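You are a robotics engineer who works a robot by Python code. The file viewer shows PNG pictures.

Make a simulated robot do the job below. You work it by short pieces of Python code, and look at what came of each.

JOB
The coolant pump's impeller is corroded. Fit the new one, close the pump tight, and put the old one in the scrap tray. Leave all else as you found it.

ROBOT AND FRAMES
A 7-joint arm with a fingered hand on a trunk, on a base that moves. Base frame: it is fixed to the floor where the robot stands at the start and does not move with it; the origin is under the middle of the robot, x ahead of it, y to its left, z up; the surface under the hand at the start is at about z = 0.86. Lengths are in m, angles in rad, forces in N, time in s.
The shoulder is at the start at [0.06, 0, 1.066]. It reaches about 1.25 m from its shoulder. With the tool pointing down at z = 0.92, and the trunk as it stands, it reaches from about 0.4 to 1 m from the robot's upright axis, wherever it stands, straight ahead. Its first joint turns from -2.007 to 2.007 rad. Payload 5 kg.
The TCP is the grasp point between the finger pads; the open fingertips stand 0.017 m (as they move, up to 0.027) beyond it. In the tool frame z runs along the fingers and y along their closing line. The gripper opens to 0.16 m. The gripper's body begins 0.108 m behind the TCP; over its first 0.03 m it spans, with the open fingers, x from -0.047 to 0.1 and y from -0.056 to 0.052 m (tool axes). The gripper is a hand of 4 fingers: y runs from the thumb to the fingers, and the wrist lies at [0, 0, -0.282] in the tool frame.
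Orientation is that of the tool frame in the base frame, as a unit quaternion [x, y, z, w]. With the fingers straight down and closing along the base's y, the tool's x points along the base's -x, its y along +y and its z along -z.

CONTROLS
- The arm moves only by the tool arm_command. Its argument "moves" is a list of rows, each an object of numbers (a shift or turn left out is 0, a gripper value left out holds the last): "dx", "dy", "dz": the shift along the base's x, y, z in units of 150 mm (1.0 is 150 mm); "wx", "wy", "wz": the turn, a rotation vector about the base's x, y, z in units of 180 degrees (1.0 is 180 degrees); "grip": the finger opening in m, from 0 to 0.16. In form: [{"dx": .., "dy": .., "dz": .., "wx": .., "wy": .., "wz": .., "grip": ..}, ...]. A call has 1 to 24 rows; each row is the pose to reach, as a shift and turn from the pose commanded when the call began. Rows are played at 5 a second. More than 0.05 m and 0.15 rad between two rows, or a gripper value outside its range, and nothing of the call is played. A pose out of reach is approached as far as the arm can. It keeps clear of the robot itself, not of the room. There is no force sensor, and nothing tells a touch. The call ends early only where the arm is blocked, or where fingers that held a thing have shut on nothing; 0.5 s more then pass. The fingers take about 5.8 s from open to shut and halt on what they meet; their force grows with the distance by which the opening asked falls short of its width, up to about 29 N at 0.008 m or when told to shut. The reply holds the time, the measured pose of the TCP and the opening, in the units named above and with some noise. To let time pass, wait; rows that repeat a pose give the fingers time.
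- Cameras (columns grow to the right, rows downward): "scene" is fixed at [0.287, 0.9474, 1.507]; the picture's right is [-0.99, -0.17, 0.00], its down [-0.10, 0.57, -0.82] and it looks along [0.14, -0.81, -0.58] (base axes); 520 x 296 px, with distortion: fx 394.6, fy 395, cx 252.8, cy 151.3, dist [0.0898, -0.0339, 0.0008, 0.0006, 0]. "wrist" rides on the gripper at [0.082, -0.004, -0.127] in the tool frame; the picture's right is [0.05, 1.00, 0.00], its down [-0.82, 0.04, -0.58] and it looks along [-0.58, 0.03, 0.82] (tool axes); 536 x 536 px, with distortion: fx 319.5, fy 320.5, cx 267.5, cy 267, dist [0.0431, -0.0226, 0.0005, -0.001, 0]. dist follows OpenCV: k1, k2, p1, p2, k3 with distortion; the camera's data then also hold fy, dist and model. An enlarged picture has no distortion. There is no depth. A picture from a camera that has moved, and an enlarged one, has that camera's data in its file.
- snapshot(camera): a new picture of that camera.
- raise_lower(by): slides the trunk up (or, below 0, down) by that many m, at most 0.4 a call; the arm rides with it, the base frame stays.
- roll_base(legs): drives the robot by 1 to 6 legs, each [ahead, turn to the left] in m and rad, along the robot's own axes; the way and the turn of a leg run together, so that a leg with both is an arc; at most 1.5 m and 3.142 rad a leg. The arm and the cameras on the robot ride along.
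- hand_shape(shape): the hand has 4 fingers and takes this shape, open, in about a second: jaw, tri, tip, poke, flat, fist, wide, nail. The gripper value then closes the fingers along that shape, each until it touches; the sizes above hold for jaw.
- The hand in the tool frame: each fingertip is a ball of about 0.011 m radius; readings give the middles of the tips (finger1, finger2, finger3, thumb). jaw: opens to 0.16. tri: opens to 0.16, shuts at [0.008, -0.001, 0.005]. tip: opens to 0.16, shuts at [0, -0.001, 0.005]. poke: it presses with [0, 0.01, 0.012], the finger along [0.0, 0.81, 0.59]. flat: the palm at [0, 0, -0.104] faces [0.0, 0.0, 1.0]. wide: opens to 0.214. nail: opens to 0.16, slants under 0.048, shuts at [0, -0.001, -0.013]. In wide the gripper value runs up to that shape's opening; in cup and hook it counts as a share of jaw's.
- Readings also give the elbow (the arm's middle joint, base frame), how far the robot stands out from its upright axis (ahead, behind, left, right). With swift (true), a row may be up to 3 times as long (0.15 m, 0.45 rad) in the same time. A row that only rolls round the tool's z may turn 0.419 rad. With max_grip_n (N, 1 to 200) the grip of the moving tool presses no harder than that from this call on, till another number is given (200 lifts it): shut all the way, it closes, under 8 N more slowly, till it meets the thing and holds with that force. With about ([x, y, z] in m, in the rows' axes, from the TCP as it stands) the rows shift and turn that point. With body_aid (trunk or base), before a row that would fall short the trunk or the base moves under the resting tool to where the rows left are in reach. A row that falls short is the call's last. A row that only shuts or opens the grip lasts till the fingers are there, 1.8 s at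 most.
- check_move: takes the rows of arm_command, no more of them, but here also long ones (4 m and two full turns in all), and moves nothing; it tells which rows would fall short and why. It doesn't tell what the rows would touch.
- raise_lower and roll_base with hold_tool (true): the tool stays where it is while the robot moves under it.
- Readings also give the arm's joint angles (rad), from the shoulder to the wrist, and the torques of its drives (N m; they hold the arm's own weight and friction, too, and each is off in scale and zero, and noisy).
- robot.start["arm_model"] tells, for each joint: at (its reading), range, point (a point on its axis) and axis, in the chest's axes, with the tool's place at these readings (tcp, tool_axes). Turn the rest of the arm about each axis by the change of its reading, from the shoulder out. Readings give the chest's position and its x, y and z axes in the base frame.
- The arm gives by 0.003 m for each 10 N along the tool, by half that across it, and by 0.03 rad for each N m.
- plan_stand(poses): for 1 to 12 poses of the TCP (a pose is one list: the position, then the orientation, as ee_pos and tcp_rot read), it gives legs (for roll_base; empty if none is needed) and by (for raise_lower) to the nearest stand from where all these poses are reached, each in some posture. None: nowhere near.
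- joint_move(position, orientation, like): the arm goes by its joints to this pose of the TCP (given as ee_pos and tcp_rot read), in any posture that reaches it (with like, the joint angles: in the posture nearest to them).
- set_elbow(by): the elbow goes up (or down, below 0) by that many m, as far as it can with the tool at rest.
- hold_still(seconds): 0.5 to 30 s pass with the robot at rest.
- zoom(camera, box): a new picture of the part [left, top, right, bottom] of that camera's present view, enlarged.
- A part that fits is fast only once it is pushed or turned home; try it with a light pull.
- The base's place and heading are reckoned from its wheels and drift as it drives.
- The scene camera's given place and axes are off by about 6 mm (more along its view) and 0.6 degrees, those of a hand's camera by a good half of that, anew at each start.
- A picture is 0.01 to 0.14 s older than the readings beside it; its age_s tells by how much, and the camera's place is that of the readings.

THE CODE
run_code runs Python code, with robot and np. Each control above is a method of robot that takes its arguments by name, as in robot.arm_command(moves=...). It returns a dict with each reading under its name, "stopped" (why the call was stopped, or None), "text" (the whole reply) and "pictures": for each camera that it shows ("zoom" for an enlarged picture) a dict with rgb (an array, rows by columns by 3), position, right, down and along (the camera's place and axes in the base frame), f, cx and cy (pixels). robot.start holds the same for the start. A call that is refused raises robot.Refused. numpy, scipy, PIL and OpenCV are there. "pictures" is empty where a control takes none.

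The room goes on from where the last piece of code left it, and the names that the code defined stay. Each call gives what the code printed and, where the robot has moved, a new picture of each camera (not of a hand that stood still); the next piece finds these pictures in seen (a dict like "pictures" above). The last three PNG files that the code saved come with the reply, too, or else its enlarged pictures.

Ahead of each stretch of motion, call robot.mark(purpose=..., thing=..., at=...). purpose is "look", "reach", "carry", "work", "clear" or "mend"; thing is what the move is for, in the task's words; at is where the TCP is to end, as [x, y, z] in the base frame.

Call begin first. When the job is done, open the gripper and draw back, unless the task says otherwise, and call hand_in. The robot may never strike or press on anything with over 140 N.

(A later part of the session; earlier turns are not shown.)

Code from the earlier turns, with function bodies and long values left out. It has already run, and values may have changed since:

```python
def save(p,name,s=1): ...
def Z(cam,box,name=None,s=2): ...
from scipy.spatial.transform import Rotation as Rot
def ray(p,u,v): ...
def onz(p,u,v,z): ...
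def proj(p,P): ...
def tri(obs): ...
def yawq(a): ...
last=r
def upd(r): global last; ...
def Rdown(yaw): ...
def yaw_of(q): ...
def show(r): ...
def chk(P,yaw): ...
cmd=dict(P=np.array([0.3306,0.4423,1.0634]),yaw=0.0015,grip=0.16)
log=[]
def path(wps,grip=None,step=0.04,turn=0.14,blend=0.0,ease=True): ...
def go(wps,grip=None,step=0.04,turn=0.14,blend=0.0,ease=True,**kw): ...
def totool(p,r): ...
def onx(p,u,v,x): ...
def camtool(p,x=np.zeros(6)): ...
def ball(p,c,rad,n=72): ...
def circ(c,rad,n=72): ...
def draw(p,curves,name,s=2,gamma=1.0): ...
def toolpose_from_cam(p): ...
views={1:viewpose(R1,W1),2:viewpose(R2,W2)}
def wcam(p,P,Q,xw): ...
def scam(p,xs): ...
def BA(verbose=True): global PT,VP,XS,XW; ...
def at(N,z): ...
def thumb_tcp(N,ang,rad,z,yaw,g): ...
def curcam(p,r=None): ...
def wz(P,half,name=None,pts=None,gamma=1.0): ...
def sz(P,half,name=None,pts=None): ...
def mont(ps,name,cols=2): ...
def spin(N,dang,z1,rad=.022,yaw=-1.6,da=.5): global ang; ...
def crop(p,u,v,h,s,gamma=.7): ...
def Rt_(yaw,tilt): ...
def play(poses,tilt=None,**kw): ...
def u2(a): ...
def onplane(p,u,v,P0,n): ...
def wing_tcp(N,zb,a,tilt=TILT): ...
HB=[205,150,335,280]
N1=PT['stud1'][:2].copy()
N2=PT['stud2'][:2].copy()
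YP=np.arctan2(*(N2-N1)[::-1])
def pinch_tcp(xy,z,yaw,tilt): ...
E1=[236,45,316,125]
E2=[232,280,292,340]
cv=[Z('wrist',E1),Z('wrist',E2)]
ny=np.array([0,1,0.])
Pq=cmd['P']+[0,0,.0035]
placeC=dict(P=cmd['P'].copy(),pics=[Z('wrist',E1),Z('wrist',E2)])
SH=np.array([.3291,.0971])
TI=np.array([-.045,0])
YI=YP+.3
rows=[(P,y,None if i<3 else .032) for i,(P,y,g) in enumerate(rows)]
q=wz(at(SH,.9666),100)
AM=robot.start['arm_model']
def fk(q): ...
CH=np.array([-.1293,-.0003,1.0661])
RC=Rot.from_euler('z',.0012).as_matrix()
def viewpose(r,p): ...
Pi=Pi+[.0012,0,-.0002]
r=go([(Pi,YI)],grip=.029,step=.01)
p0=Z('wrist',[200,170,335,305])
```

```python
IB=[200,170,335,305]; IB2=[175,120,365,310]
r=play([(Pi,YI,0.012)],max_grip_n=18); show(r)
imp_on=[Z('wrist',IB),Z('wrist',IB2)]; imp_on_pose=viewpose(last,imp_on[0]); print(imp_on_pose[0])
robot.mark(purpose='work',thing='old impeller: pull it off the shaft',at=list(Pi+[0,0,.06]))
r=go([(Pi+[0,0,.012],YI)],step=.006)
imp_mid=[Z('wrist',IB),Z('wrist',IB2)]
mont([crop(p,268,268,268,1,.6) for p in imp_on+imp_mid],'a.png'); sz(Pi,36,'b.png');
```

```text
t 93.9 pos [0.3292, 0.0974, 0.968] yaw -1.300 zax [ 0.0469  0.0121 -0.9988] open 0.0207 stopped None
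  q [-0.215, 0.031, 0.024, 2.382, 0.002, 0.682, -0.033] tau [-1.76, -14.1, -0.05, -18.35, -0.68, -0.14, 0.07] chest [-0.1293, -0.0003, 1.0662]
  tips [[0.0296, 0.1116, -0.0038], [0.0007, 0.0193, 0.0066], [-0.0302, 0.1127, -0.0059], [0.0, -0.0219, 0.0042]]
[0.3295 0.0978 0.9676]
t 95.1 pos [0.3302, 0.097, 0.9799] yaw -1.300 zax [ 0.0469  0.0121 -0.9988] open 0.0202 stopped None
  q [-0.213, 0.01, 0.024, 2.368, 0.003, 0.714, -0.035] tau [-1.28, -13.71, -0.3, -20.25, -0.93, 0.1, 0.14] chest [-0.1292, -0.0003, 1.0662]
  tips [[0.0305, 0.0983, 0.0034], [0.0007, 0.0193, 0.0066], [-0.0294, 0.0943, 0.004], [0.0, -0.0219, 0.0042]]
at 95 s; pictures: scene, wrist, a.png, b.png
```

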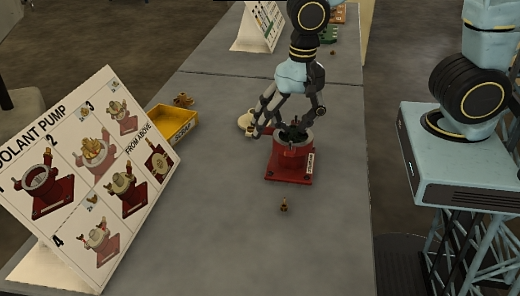

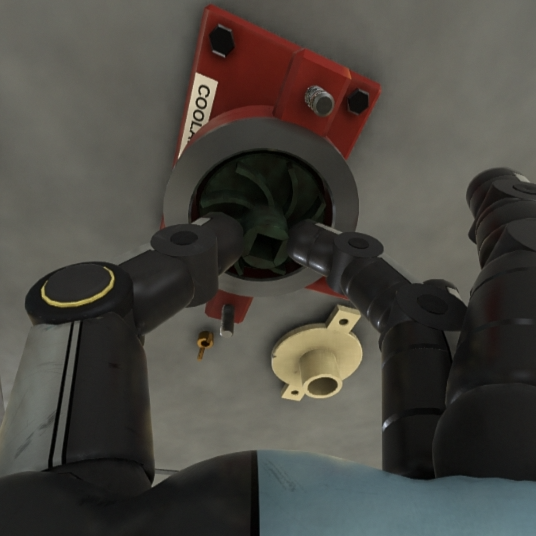

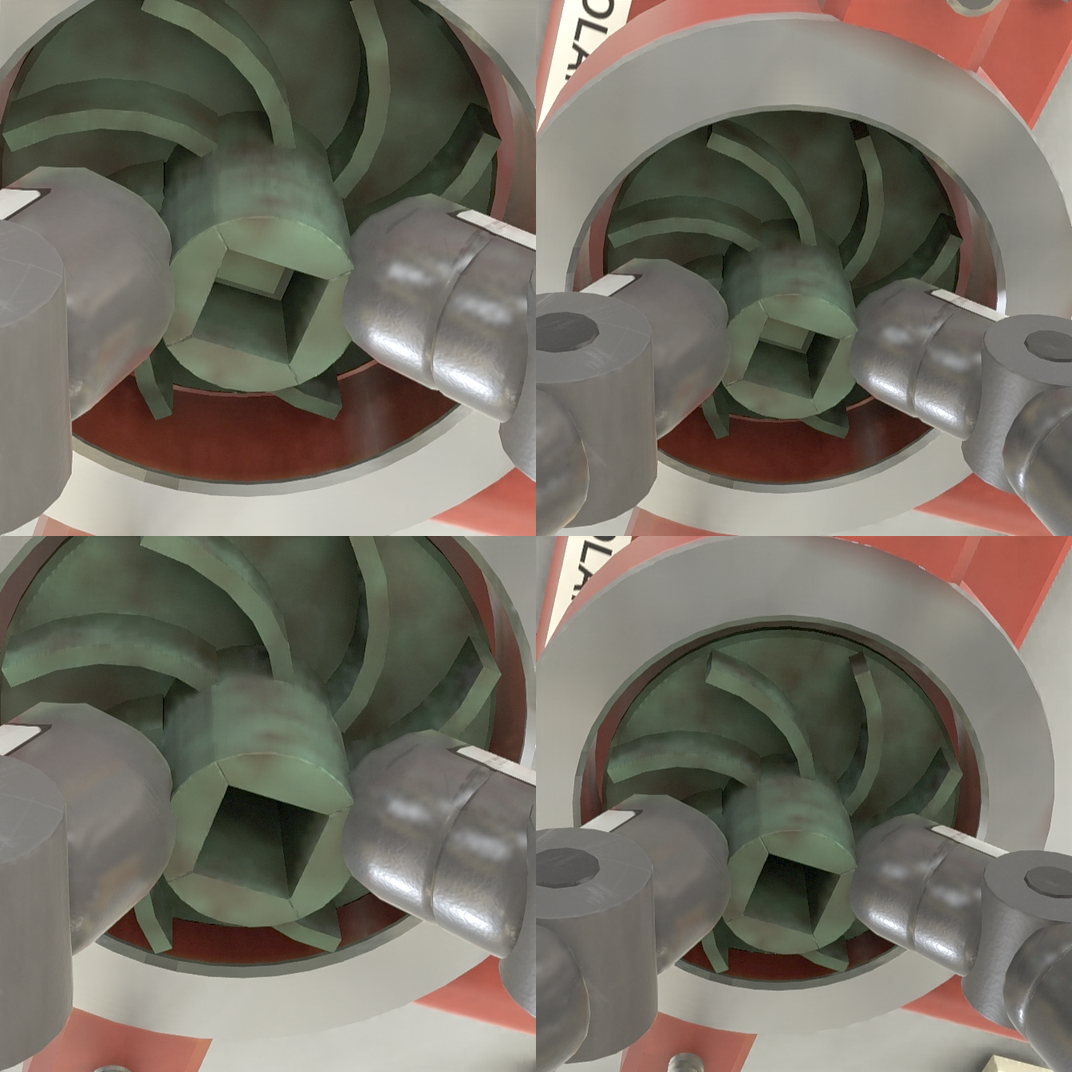

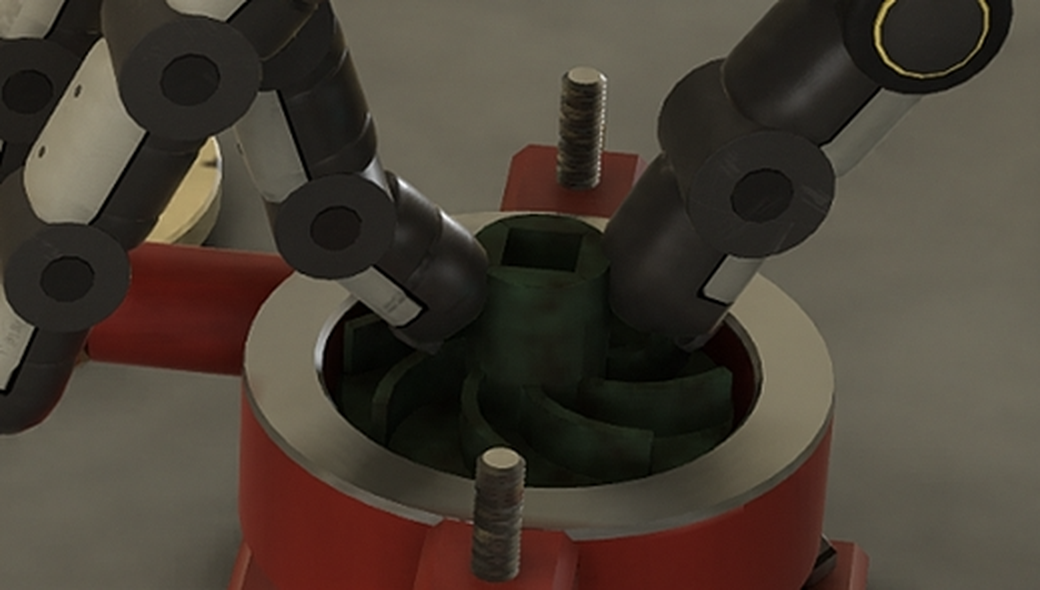

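```python
TR=np.array([.717,-.022]); YT=-1.8
robot.mark(purpose='carry',thing='old impeller to the scrap tray',at=[*TR,.899])
rows=[(Pi+[0,0,d],YI,None) for d in(.018,.028,.04)]
sv=dict(cmd); cmd['P']=rows[-1][0]
rows+=path([(at(Pi[:2],1.04),YI),([.54,-.01,1.03],None),(at(TR,1.0),YT),(at(TR,.955),YT)],step=.035,blend=.04)
cmd.update(sv)
r=play(rows); show(r)
W=robot.snapshot(camera='wrist')['pictures']['wrist']; q=curcam(W); w10=q
draw(q,[proj(q,circ(at(TR,.863),.035,36)),proj(q,[[.6346,-.0723,.9],[.7689,-.1041,.9]])],'a.png',gamma=.8); sz(at(TR,.91),60,'b.png'); sS=sz(at(SH,.955),26,'c.png')
```

```text
t 99.2 pos [0.7164, -0.0214, 0.9542] yaw -1.799 zax [ 0.0415 -0.0104 -0.9991] open 0.0201 stopped None
  q [-0.056, 0.695, -0.127, 1.391, 0.084, 1.021, 0.147] tau [-2.09, -34.18, -1.28, -22.61, -0.92, -0.08, 0.05] chest [-0.1292, -0.0003, 1.0662]
  tips [[0.0305, 0.0983, 0.0034], [0.0007, 0.0193, 0.0066], [-0.0294, 0.0943, 0.004], [0.0, -0.0219, 0.0042]]
at 99 s; pictures: scene, wrist, a.png, b.png, c.png
```

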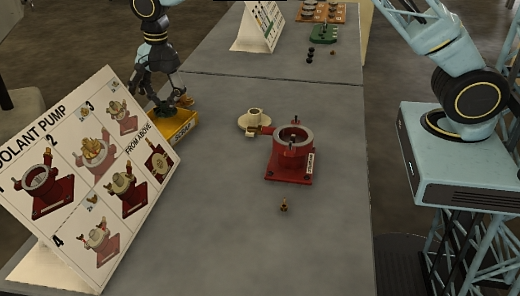

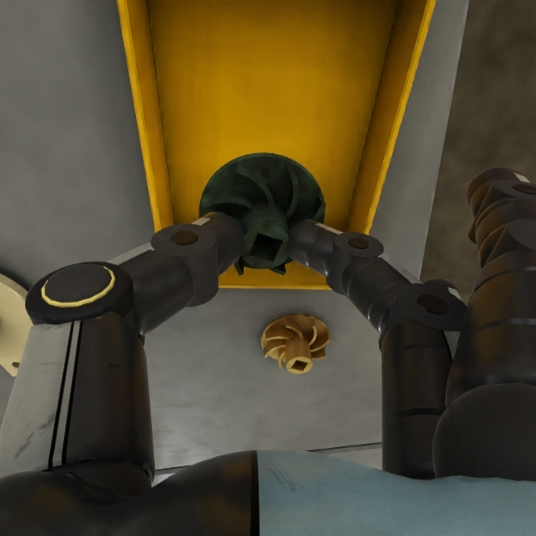

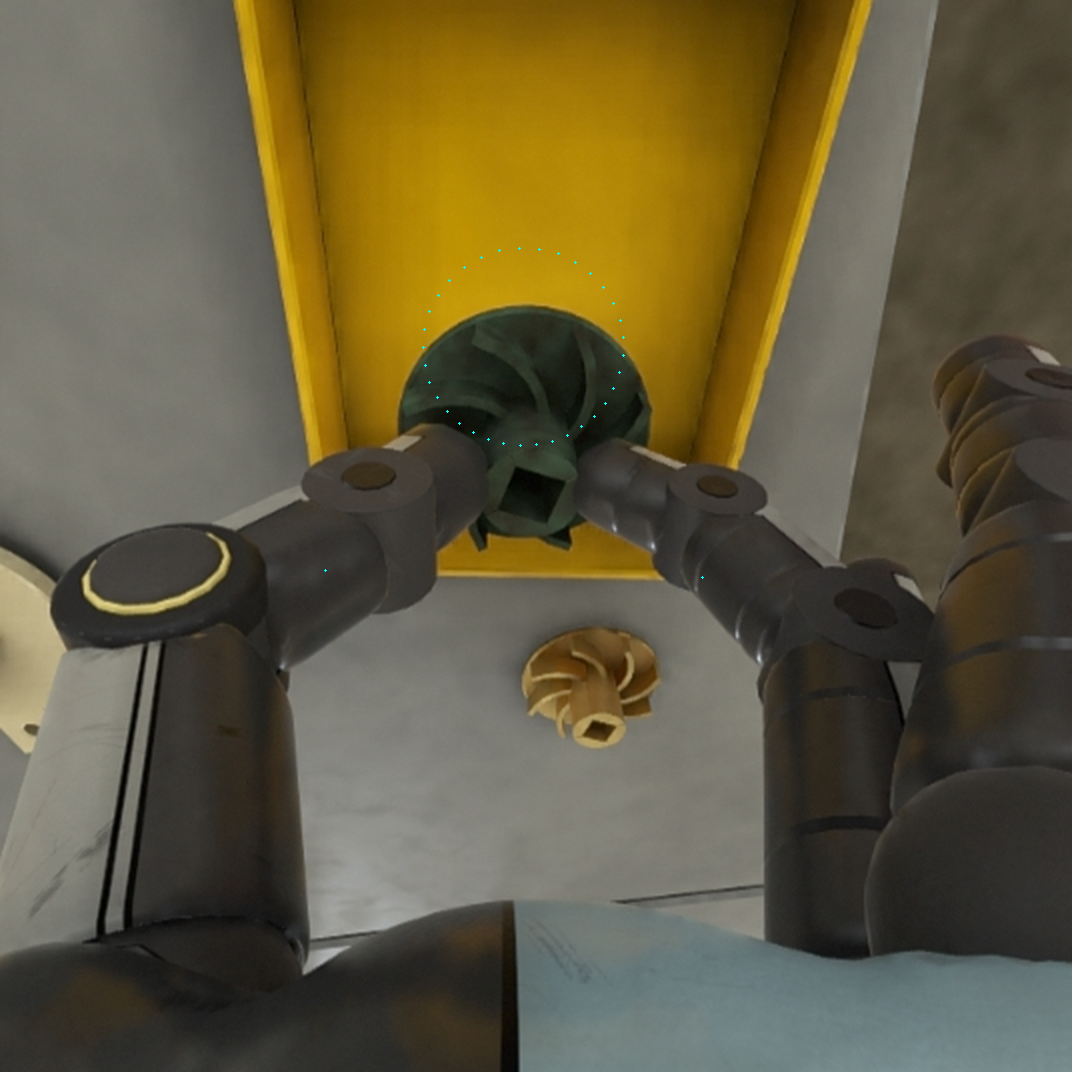

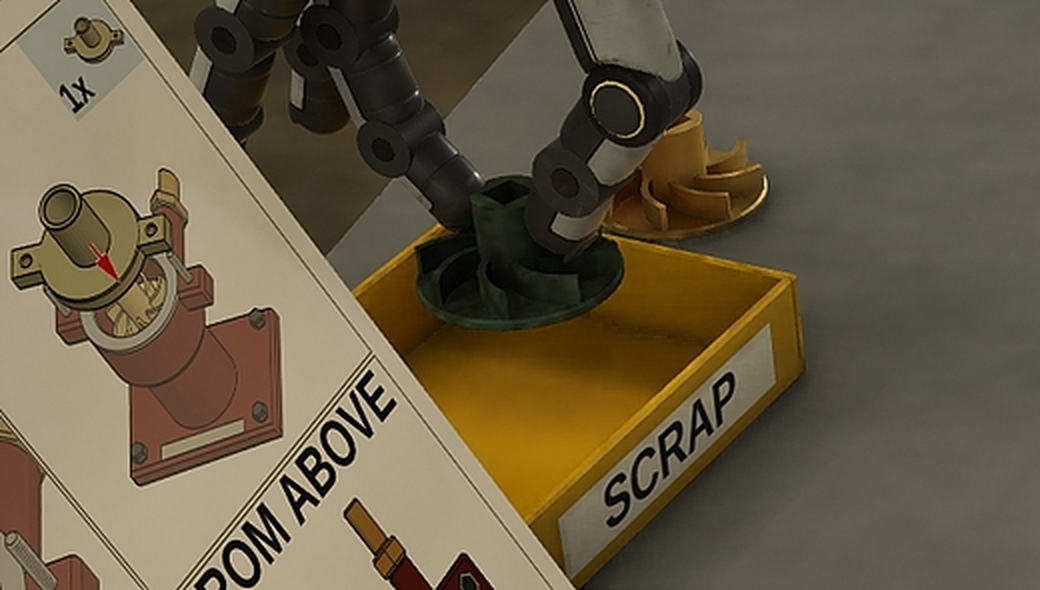

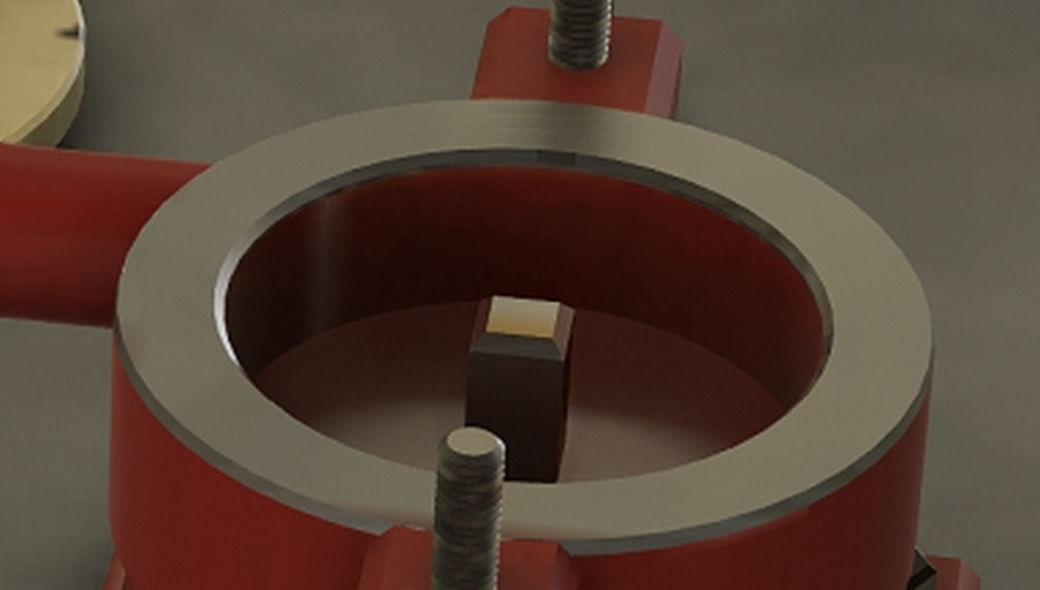

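```python
ey=np.array([-np.sin(YT),np.cos(YT)])
print([(onz(w10,u/2,v/2,.9)[:2]-TR)@ey for u,v in((740,460),(872,0),(310,450),(234,0))],[(onz(w10,u/2,v/2,.863)[:2]-TR)@ey for u,v in((693,455),(796,0),(346,445),(295,0))])
wn1=Z('wrist',[252,300,340,388]); views[10]=viewpose(last,wn1); wn1=curcam(wn1); draw(wn1,[proj(wn1,circ([.7202,-.1928,.8939],.0125,24)),proj(wn1,circ([.7202,-.1928,.8628],.035,48))],'a.png')
print('shaft top',onplane(sS,523/2,317/2,at(SH,0),ny))
```

```text
[np.float64(0.07077173751552747), np.float64(0.07113288238412985), np.float64(-0.06752101295614822), np.float64(-0.06772815847722395)] [np.float64(0.06827479945808836), np.float64(0.06739859499434876), np.float64(-0.06532695192395808), np.float64(-0.0636725145708173)]
shaft top [0.329  0.0971 0.9544]
at 99 s; pictures: a.png
```

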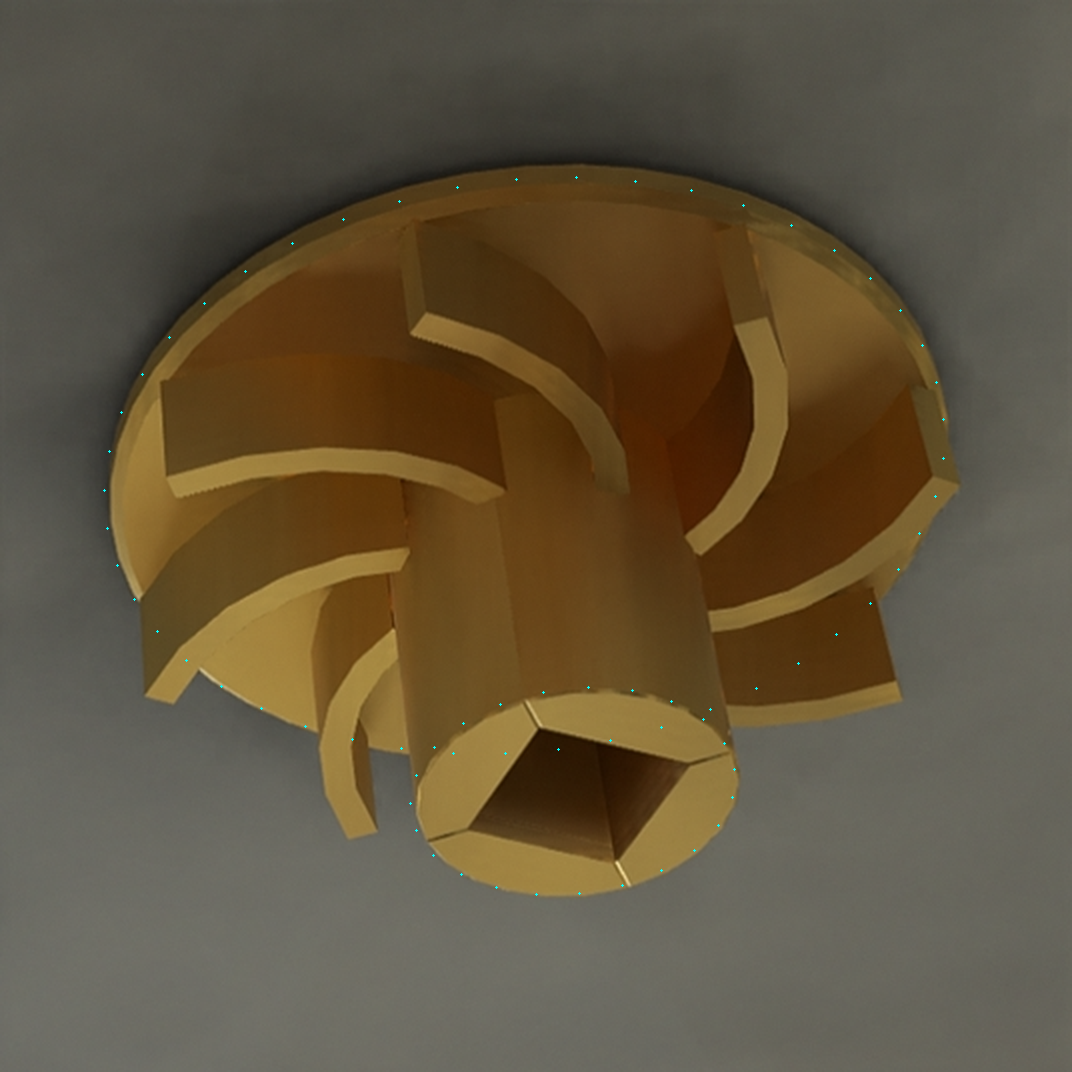

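```python
c=np.array([onz(wn1,u/2,v/2,.8939) for u,v in((541,727),(690,764),(616,862),(469,830))]); d=c-np.roll(c,1,0); an=np.degrees(np.arctan2(d[:,1],d[:,0])); print(c.mean(0),an,np.linalg.norm(d,axis=1))
c2=np.array([onz(wn1,u/2,v/2,.8939) for u,v in((527,701),(731,752),(628,885),(427,841))]); print(c2.mean(0),np.degrees(np.arctan2(*(c2[2]-c2[0])[1::-1]))+90-45,np.degrees(np.arctan2(*(c2[1]-c2[3])[1::-1]))-45)
Pp=at(TR+.002*ey,.8985)
rows=path([(Pp+[0,0,.008],YT)],step=.02)+[(Pp+[0,0,d],YT,None) for d in(.003,0)]
r=play(rows); show(r)
p=Z('wrist',IB2); mont([crop(x,268,268,268,1,.6) for x in(imp_mid[1],p)],'a.png'); sz(at(TR,.89),45,'b.png');
```

```text
[ 0.7206 -0.1932  0.8939] [  57.9679  -33.1994 -122.6105  148.3893] [0.013  0.0128 0.0126 0.0126]
[ 0.7206 -0.1932  0.8939] -32.837197011548255 -32.567176031512325
t 100.8 pos [0.7178, -0.0228, 0.8996] yaw -1.801 zax [ 0.0427 -0.0121 -0.999 ] open 0.0202 stopped None
  q [-0.051, 0.747, -0.12, 1.424, 0.089, 0.93, 0.14] tau [-2.11, -34.01, -0.26, -20.55, -0.9, 0.06, 0.11] chest [-0.1293, -0.0004, 1.0662]
  tips [[0.0305, 0.0983, 0.0034], [0.0007, 0.0193, 0.0066], [-0.0294, 0.0943, 0.004], [0.0, -0.0219, 0.0042]]
at 101 s; pictures: scene, wrist, a.png, b.png
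```

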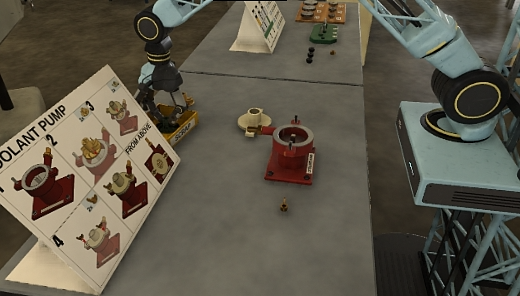

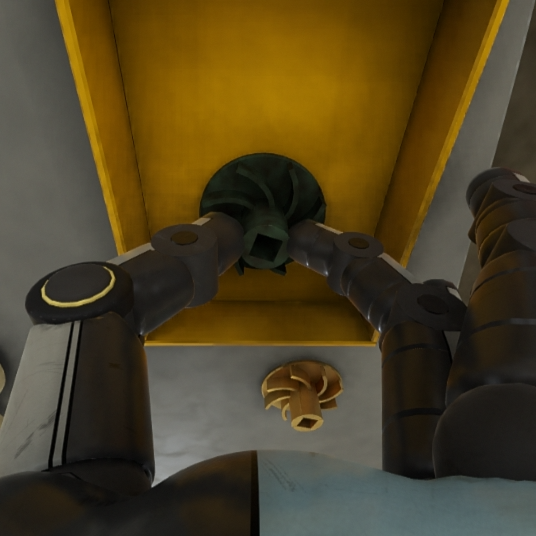

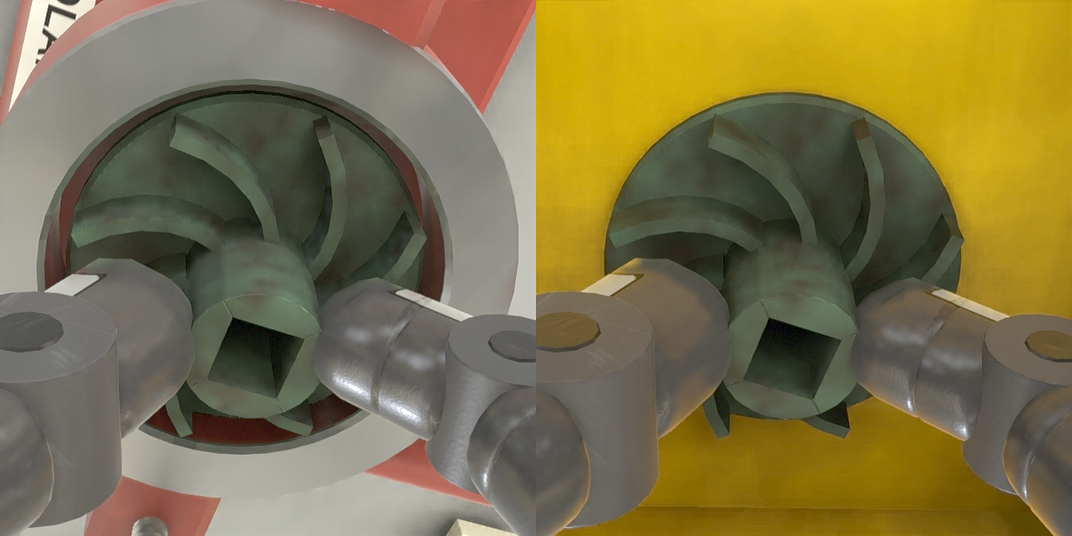

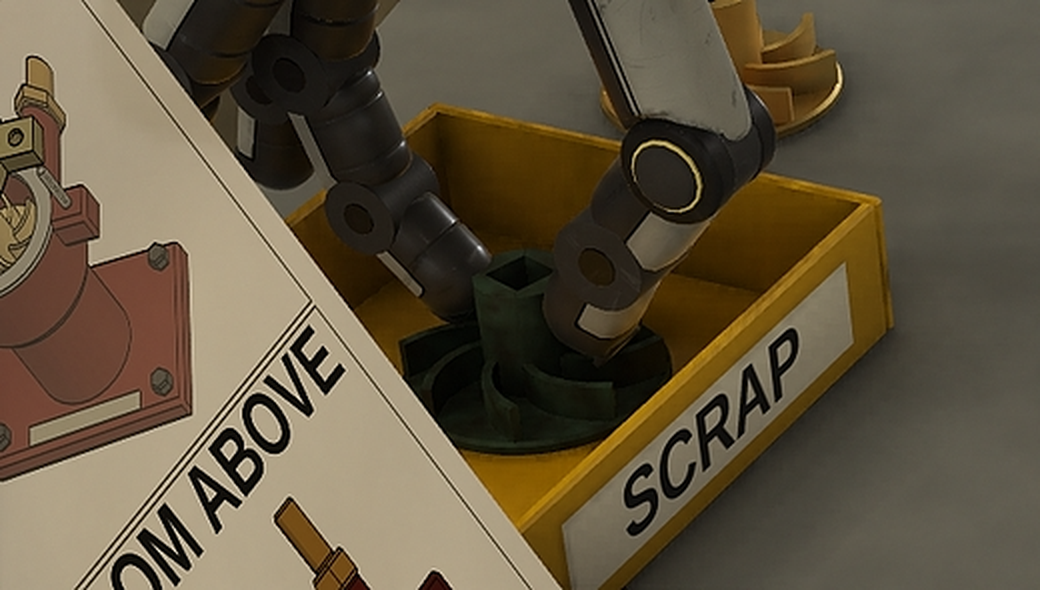

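```python
wn2=Z('wrist',[252,345,352,445]); views[11]=viewpose(last,wn2); wn2=curcam(wn2)
robot.mark(purpose='clear',thing='old impeller',at=list(cmd['P']))
Pq=cmd['P']-[0,0,.001]
r=play([(Pq,YT,None),(Pq,YT,0.036)]); show(r)
p2=Z('wrist',IB2)
NI=np.array([.7206,-.1932]); YN=YI-np.radians(31.0)
Pn=pinch_tcp(NI,.8898,YN,TI)
robot.mark(purpose='reach',thing='new impeller',at=list(Pn))
r=go([(at(cmd['P'][:2],.95),YT),(at(Pn[:2],.95),YN),(Pn+[0,0,.022],YN)],step=.03,blend=.025,max_grip_n=200)
wn3=wz(at(NI,.885),70); views[12]=viewpose(last,Z('wrist',HB)); print(views[12][0],cmd['P'])
draw(wn3,[proj(wn3,circ(at(NI,.8939),.0125,24))],'a.png'); mont([crop(x,268,268,268,1,.6) for x in(p,p2)],'b.png'); draw(wn2,[proj(wn2,circ(at(NI,.8939),.0125,24))],'c.png')
```

```text
t 102.7 pos [0.7177, -0.0228, 0.8976] yaw -1.801 zax [ 0.0427 -0.0121 -0.999 ] open 0.0363 stopped None
  q [-0.051, 0.752, -0.12, 1.421, 0.091, 0.93, 0.141] tau [-2.18, -34.1, -0.63, -20.41, -0.81, 0.2, 0.05] chest [-0.1292, -0.0003, 1.0662]
  tips [[0.0299, 0.1213, -0.0116], [0.0007, 0.028, 0.0057], [-0.0304, 0.1244, -0.0142], [-0.0001, -0.0316, 0.0045]]
t 105.0 pos [0.7202, -0.1953, 0.9187] yaw -1.836 zax [ 0.0429 -0.01   -0.999 ] open 0.036 stopped None
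  q [0.152, 0.777, -0.152, 1.323, 0.127, 1.005, -0.056] tau [-1.48, -34.06, -0.74, -20.34, -0.82, 0.05, 0.07] chest [-0.1293, -0.0004, 1.0657]
  tips [[0.0308, 0.1255, -0.0145], [0.0007, 0.028, 0.0057], [-0.0304, 0.1244, -0.0142], [-0.0001, -0.0316, 0.0045]]
[ 0.7192 -0.1946  0.9187] [ 0.7204 -0.1931  0.9169]
at 105 s; pictures: scene, wrist, a.png, b.png, c.png
```

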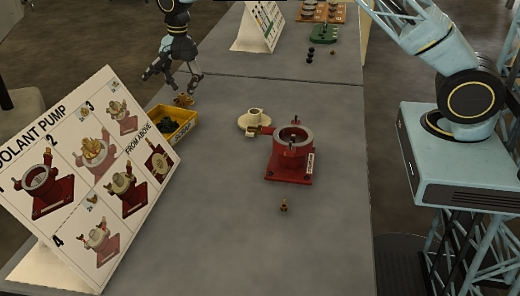

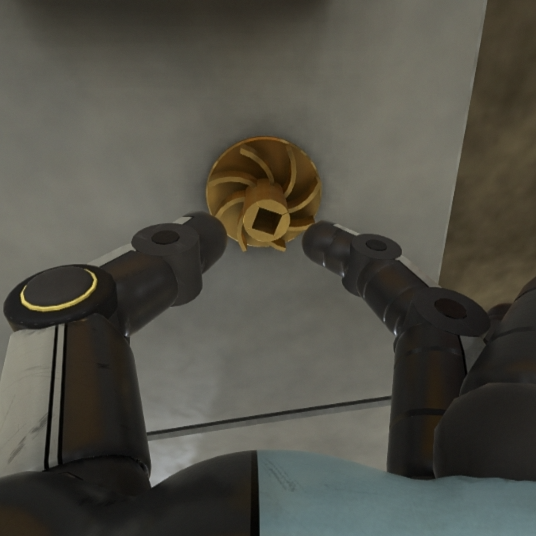

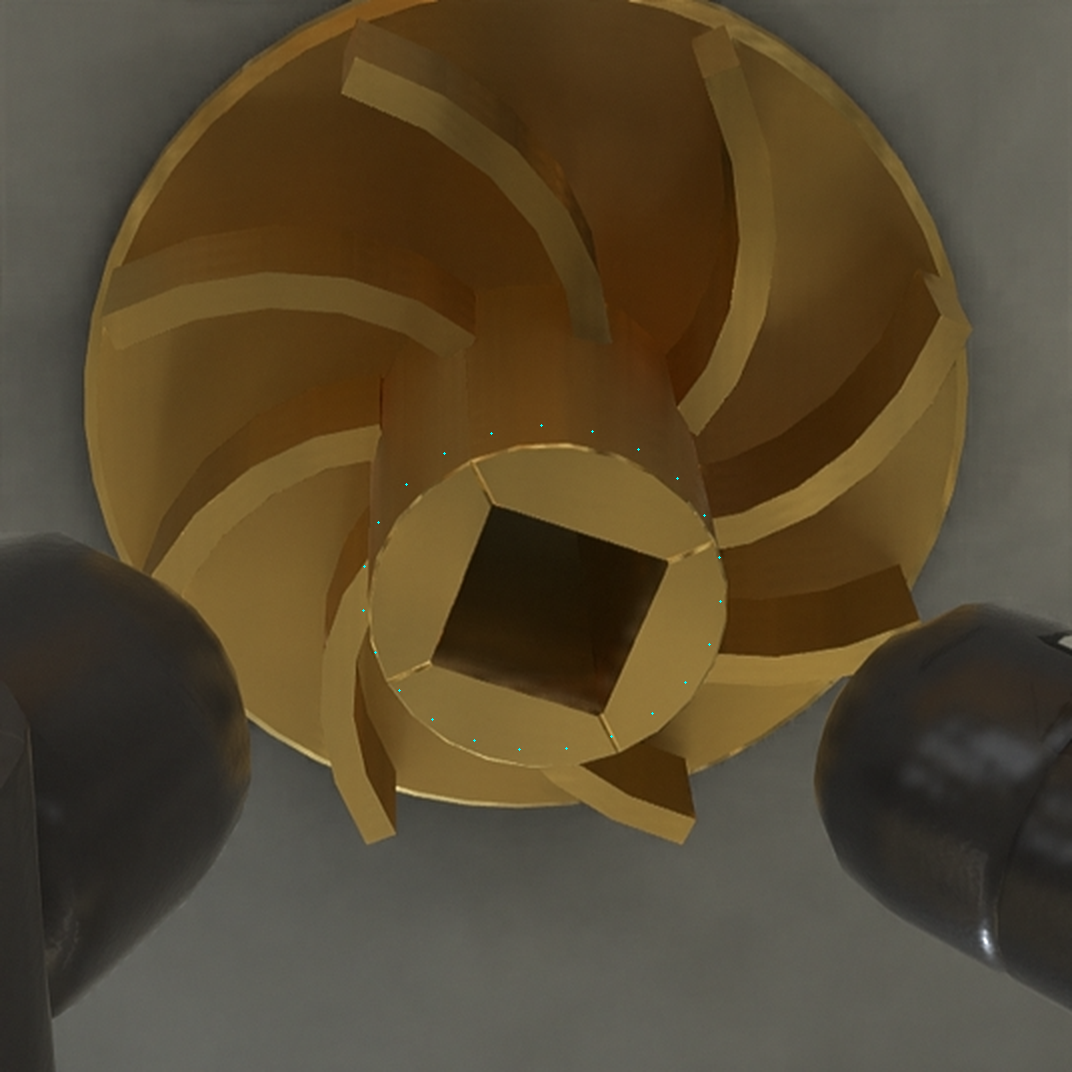

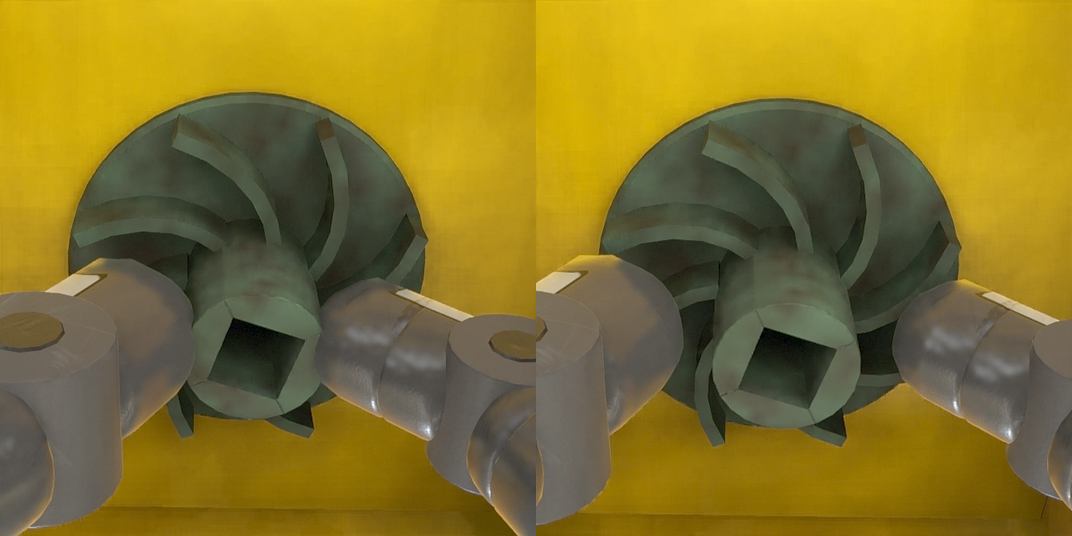

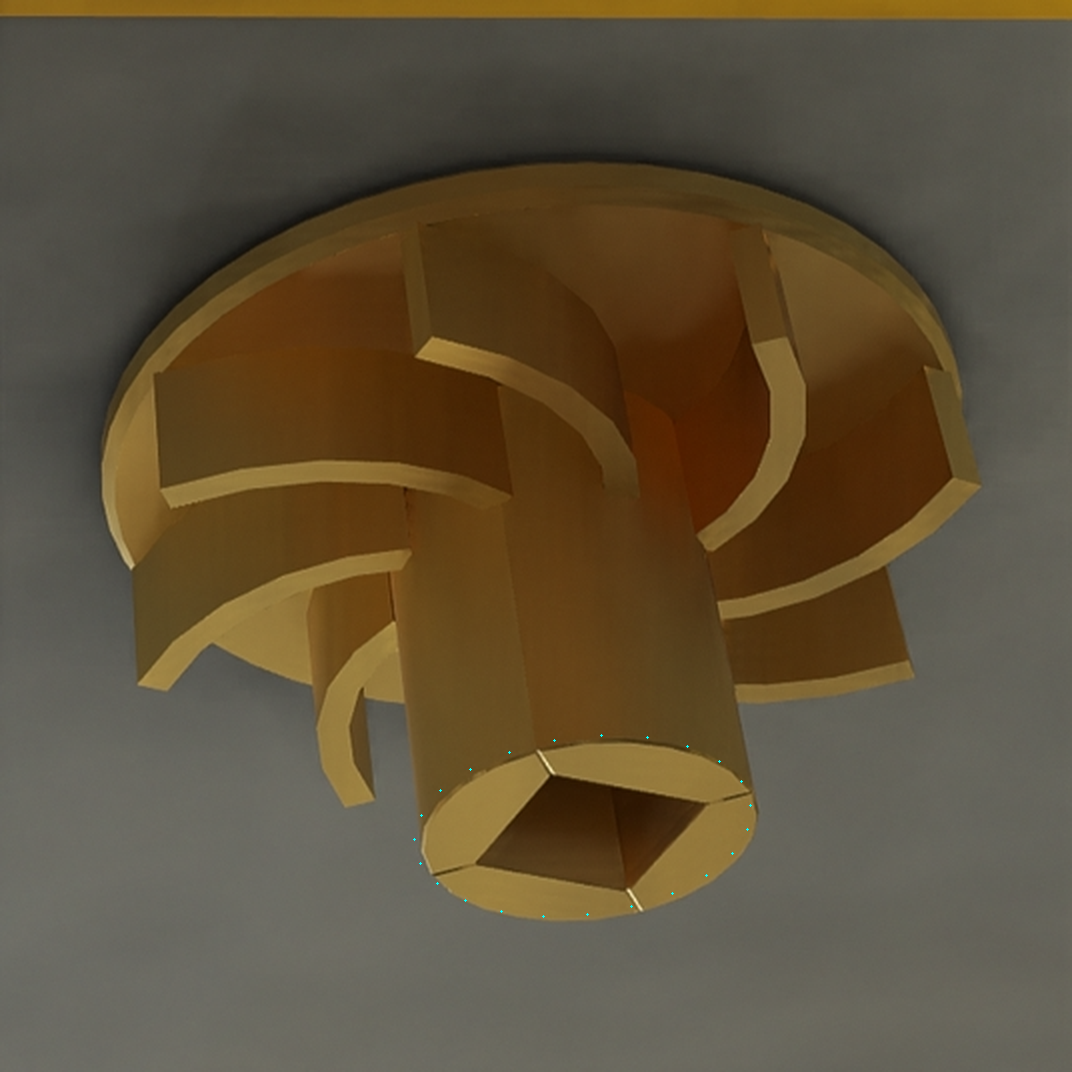

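```python
print(tri([(wn1,579/2,797/2),(wn2,591/2,834/2),(wn3,549/2,611/2)]),onz(wn3,549/2,611/2,.8939))
Pn=Pn+[.0008,-.0004,-.0005]
r=go([(Pn,YN)],grip=.03,step=.01)
p=Z('wrist',IB); print(viewpose(last,p)[0],cmd['P'])
mont([crop(x,268,268,268,1,.7) for x in(imp_on[0],p)],'a.png')
```

```text
(array([ 0.7208, -0.1947,  0.8933]), [0.0004213164438613019, 0.0003936491107912404, 0.00011525175068261486]) [ 0.7208 -0.1945  0.8939]
t 106.2 pos [0.7195, -0.1934, 0.8948] yaw -1.836 zax [ 0.0425 -0.0128 -0.999 ] open 0.0299 stopped None
  q [0.152, 0.799, -0.148, 1.337, 0.129, 0.969, -0.058] tau [-2.16, -35.04, -1.47, -19.98, -0.8, 0.11, 0.06] chest [-0.1292, -0.0004, 1.0657]
  tips [[0.0308, 0.1255, -0.0145], [-0.0003, 0.0262, 0.0058], [-0.0295, 0.1251, -0.0147], [0.0002, -0.0272, 0.0038]]
[ 0.7193 -0.1934  0.8947] [ 0.7212 -0.1935  0.8944]
at 106 s; pictures: scene, wrist, a.png
```

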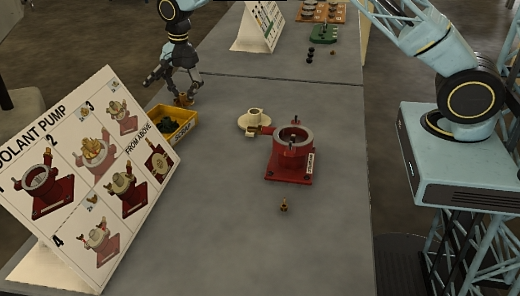

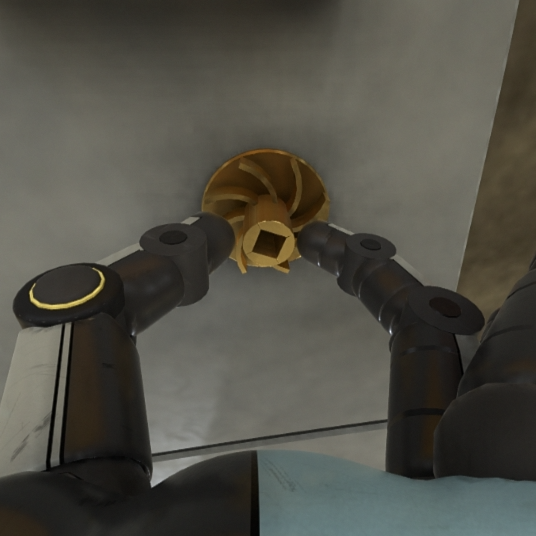

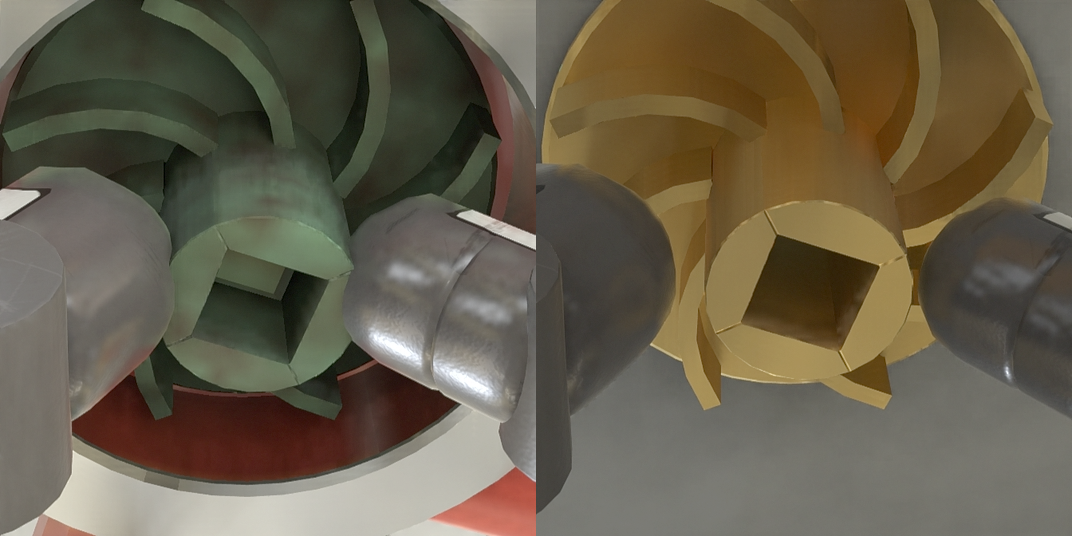

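```python
Pn=cmd['P']+Rt_(YN,TI).apply([.0009,.0012,.001])
r=play([(Pn,YN,None),(Pn,YN,0.012)],max_grip_n=18); show(r)
new_on=[Z('wrist',IB),Z('wrist',IB2)]; print(viewpose(last,new_on[0])[0])
mont([crop(x,268,268,268,1,.7) for x in(imp_on[0],new_on[0],imp_mid[1],new_on[1])],'a.png')
```

```text
t 107.6 pos [0.7211, -0.1943, 0.8943] yaw -1.836 zax [ 0.0425 -0.0128 -0.999 ] open 0.0212 stopped None
  q [0.152, 0.803, -0.148, 1.332, 0.129, 0.97, -0.058] tau [-1.53, -36.23, -1.6, -20.96, -0.72, -0.08, 0.1] chest [-0.1292, -0.0004, 1.0657]
  tips [[0.0295, 0.1124, -0.004], [-0.0001, 0.0198, 0.0056], [-0.0304, 0.1125, -0.0036], [-0.0006, -0.0219, 0.0034]]
[ 0.7208 -0.1938  0.8943]
at 108 s; pictures: scene, wrist, a.png
```

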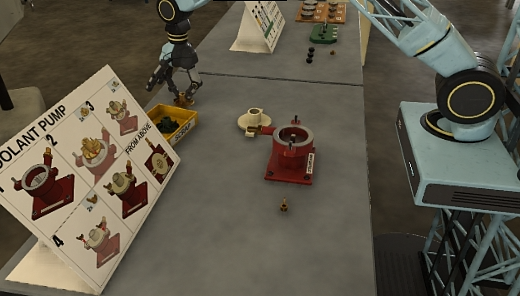

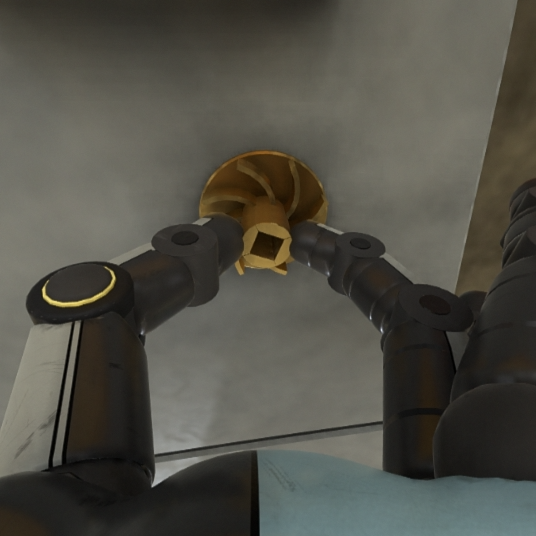

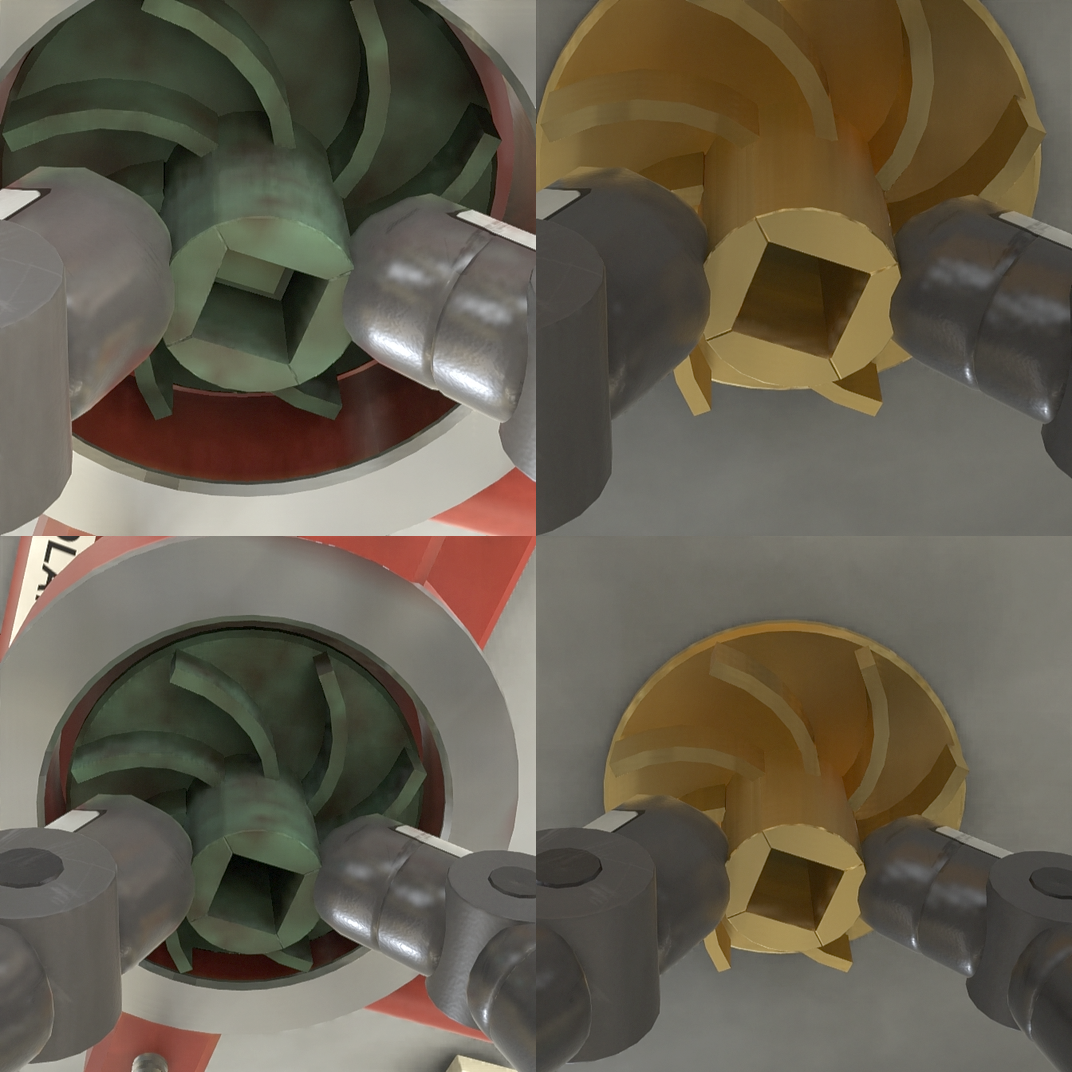

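```python
Pin=np.array([.3297,.0970,.9676])
robot.mark(purpose='carry',thing='new impeller onto the pump shaft',at=list(Pin))
rows=path([(at(cmd['P'][:2],.985),YN),([.48,-.01,1.035],None),(at(Pin[:2],1.04),YI),(Pin+[0,0,.04],YI)],step=.035,blend=.035)+[(Pin+[0,0,d],YI,None) for d in(.033,.029)]
r=play(rows); show(r)
new_up=[Z('wrist',IB),Z('wrist',IB2)]; Pv,Qv=viewpose(last,new_up[0]); print(Pv,cmd['P'])
draw(new_up[0],[],'a.png',gamma=.8); draw(imp_on[0],[],'b.png',gamma=.55)
st=wz(at(N1,.9771),40); st2=wz(at(N2,.9771),40); sv_=sz(at(SH,.965),26)
mont([st,st2,new_up[1],sv_],'c.png'); print(proj(st,at(N1,.9771)),proj(st2,at(N2,.9772)))
```

```text
t 112.2 pos [0.3291, 0.0969, 0.9967] yaw -1.300 zax [ 0.0416  0.0085 -0.9991] open 0.021 stopped None
  q [-0.168, -0.017, 0.07, 2.349, 0.002, 0.766, -0.033] tau [-2.36, -13.55, -0.56, -21.68, -0.7, 0.12, 0.08] chest [-0.1291, -0.0002, 1.0657]
  tips [[0.0302, 0.0952, 0.0044], [-0.0001, 0.0198, 0.0056], [-0.0303, 0.0999, 0.0031], [-0.0006, -0.0219, 0.0034]]
[0.329  0.0974 0.9976] [0.3297 0.097  0.9966]
[[269.3807 267.4099]] [[273.9844 271.4577]]
at 112 s; pictures: scene, wrist, a.png, b.png, c.png
```

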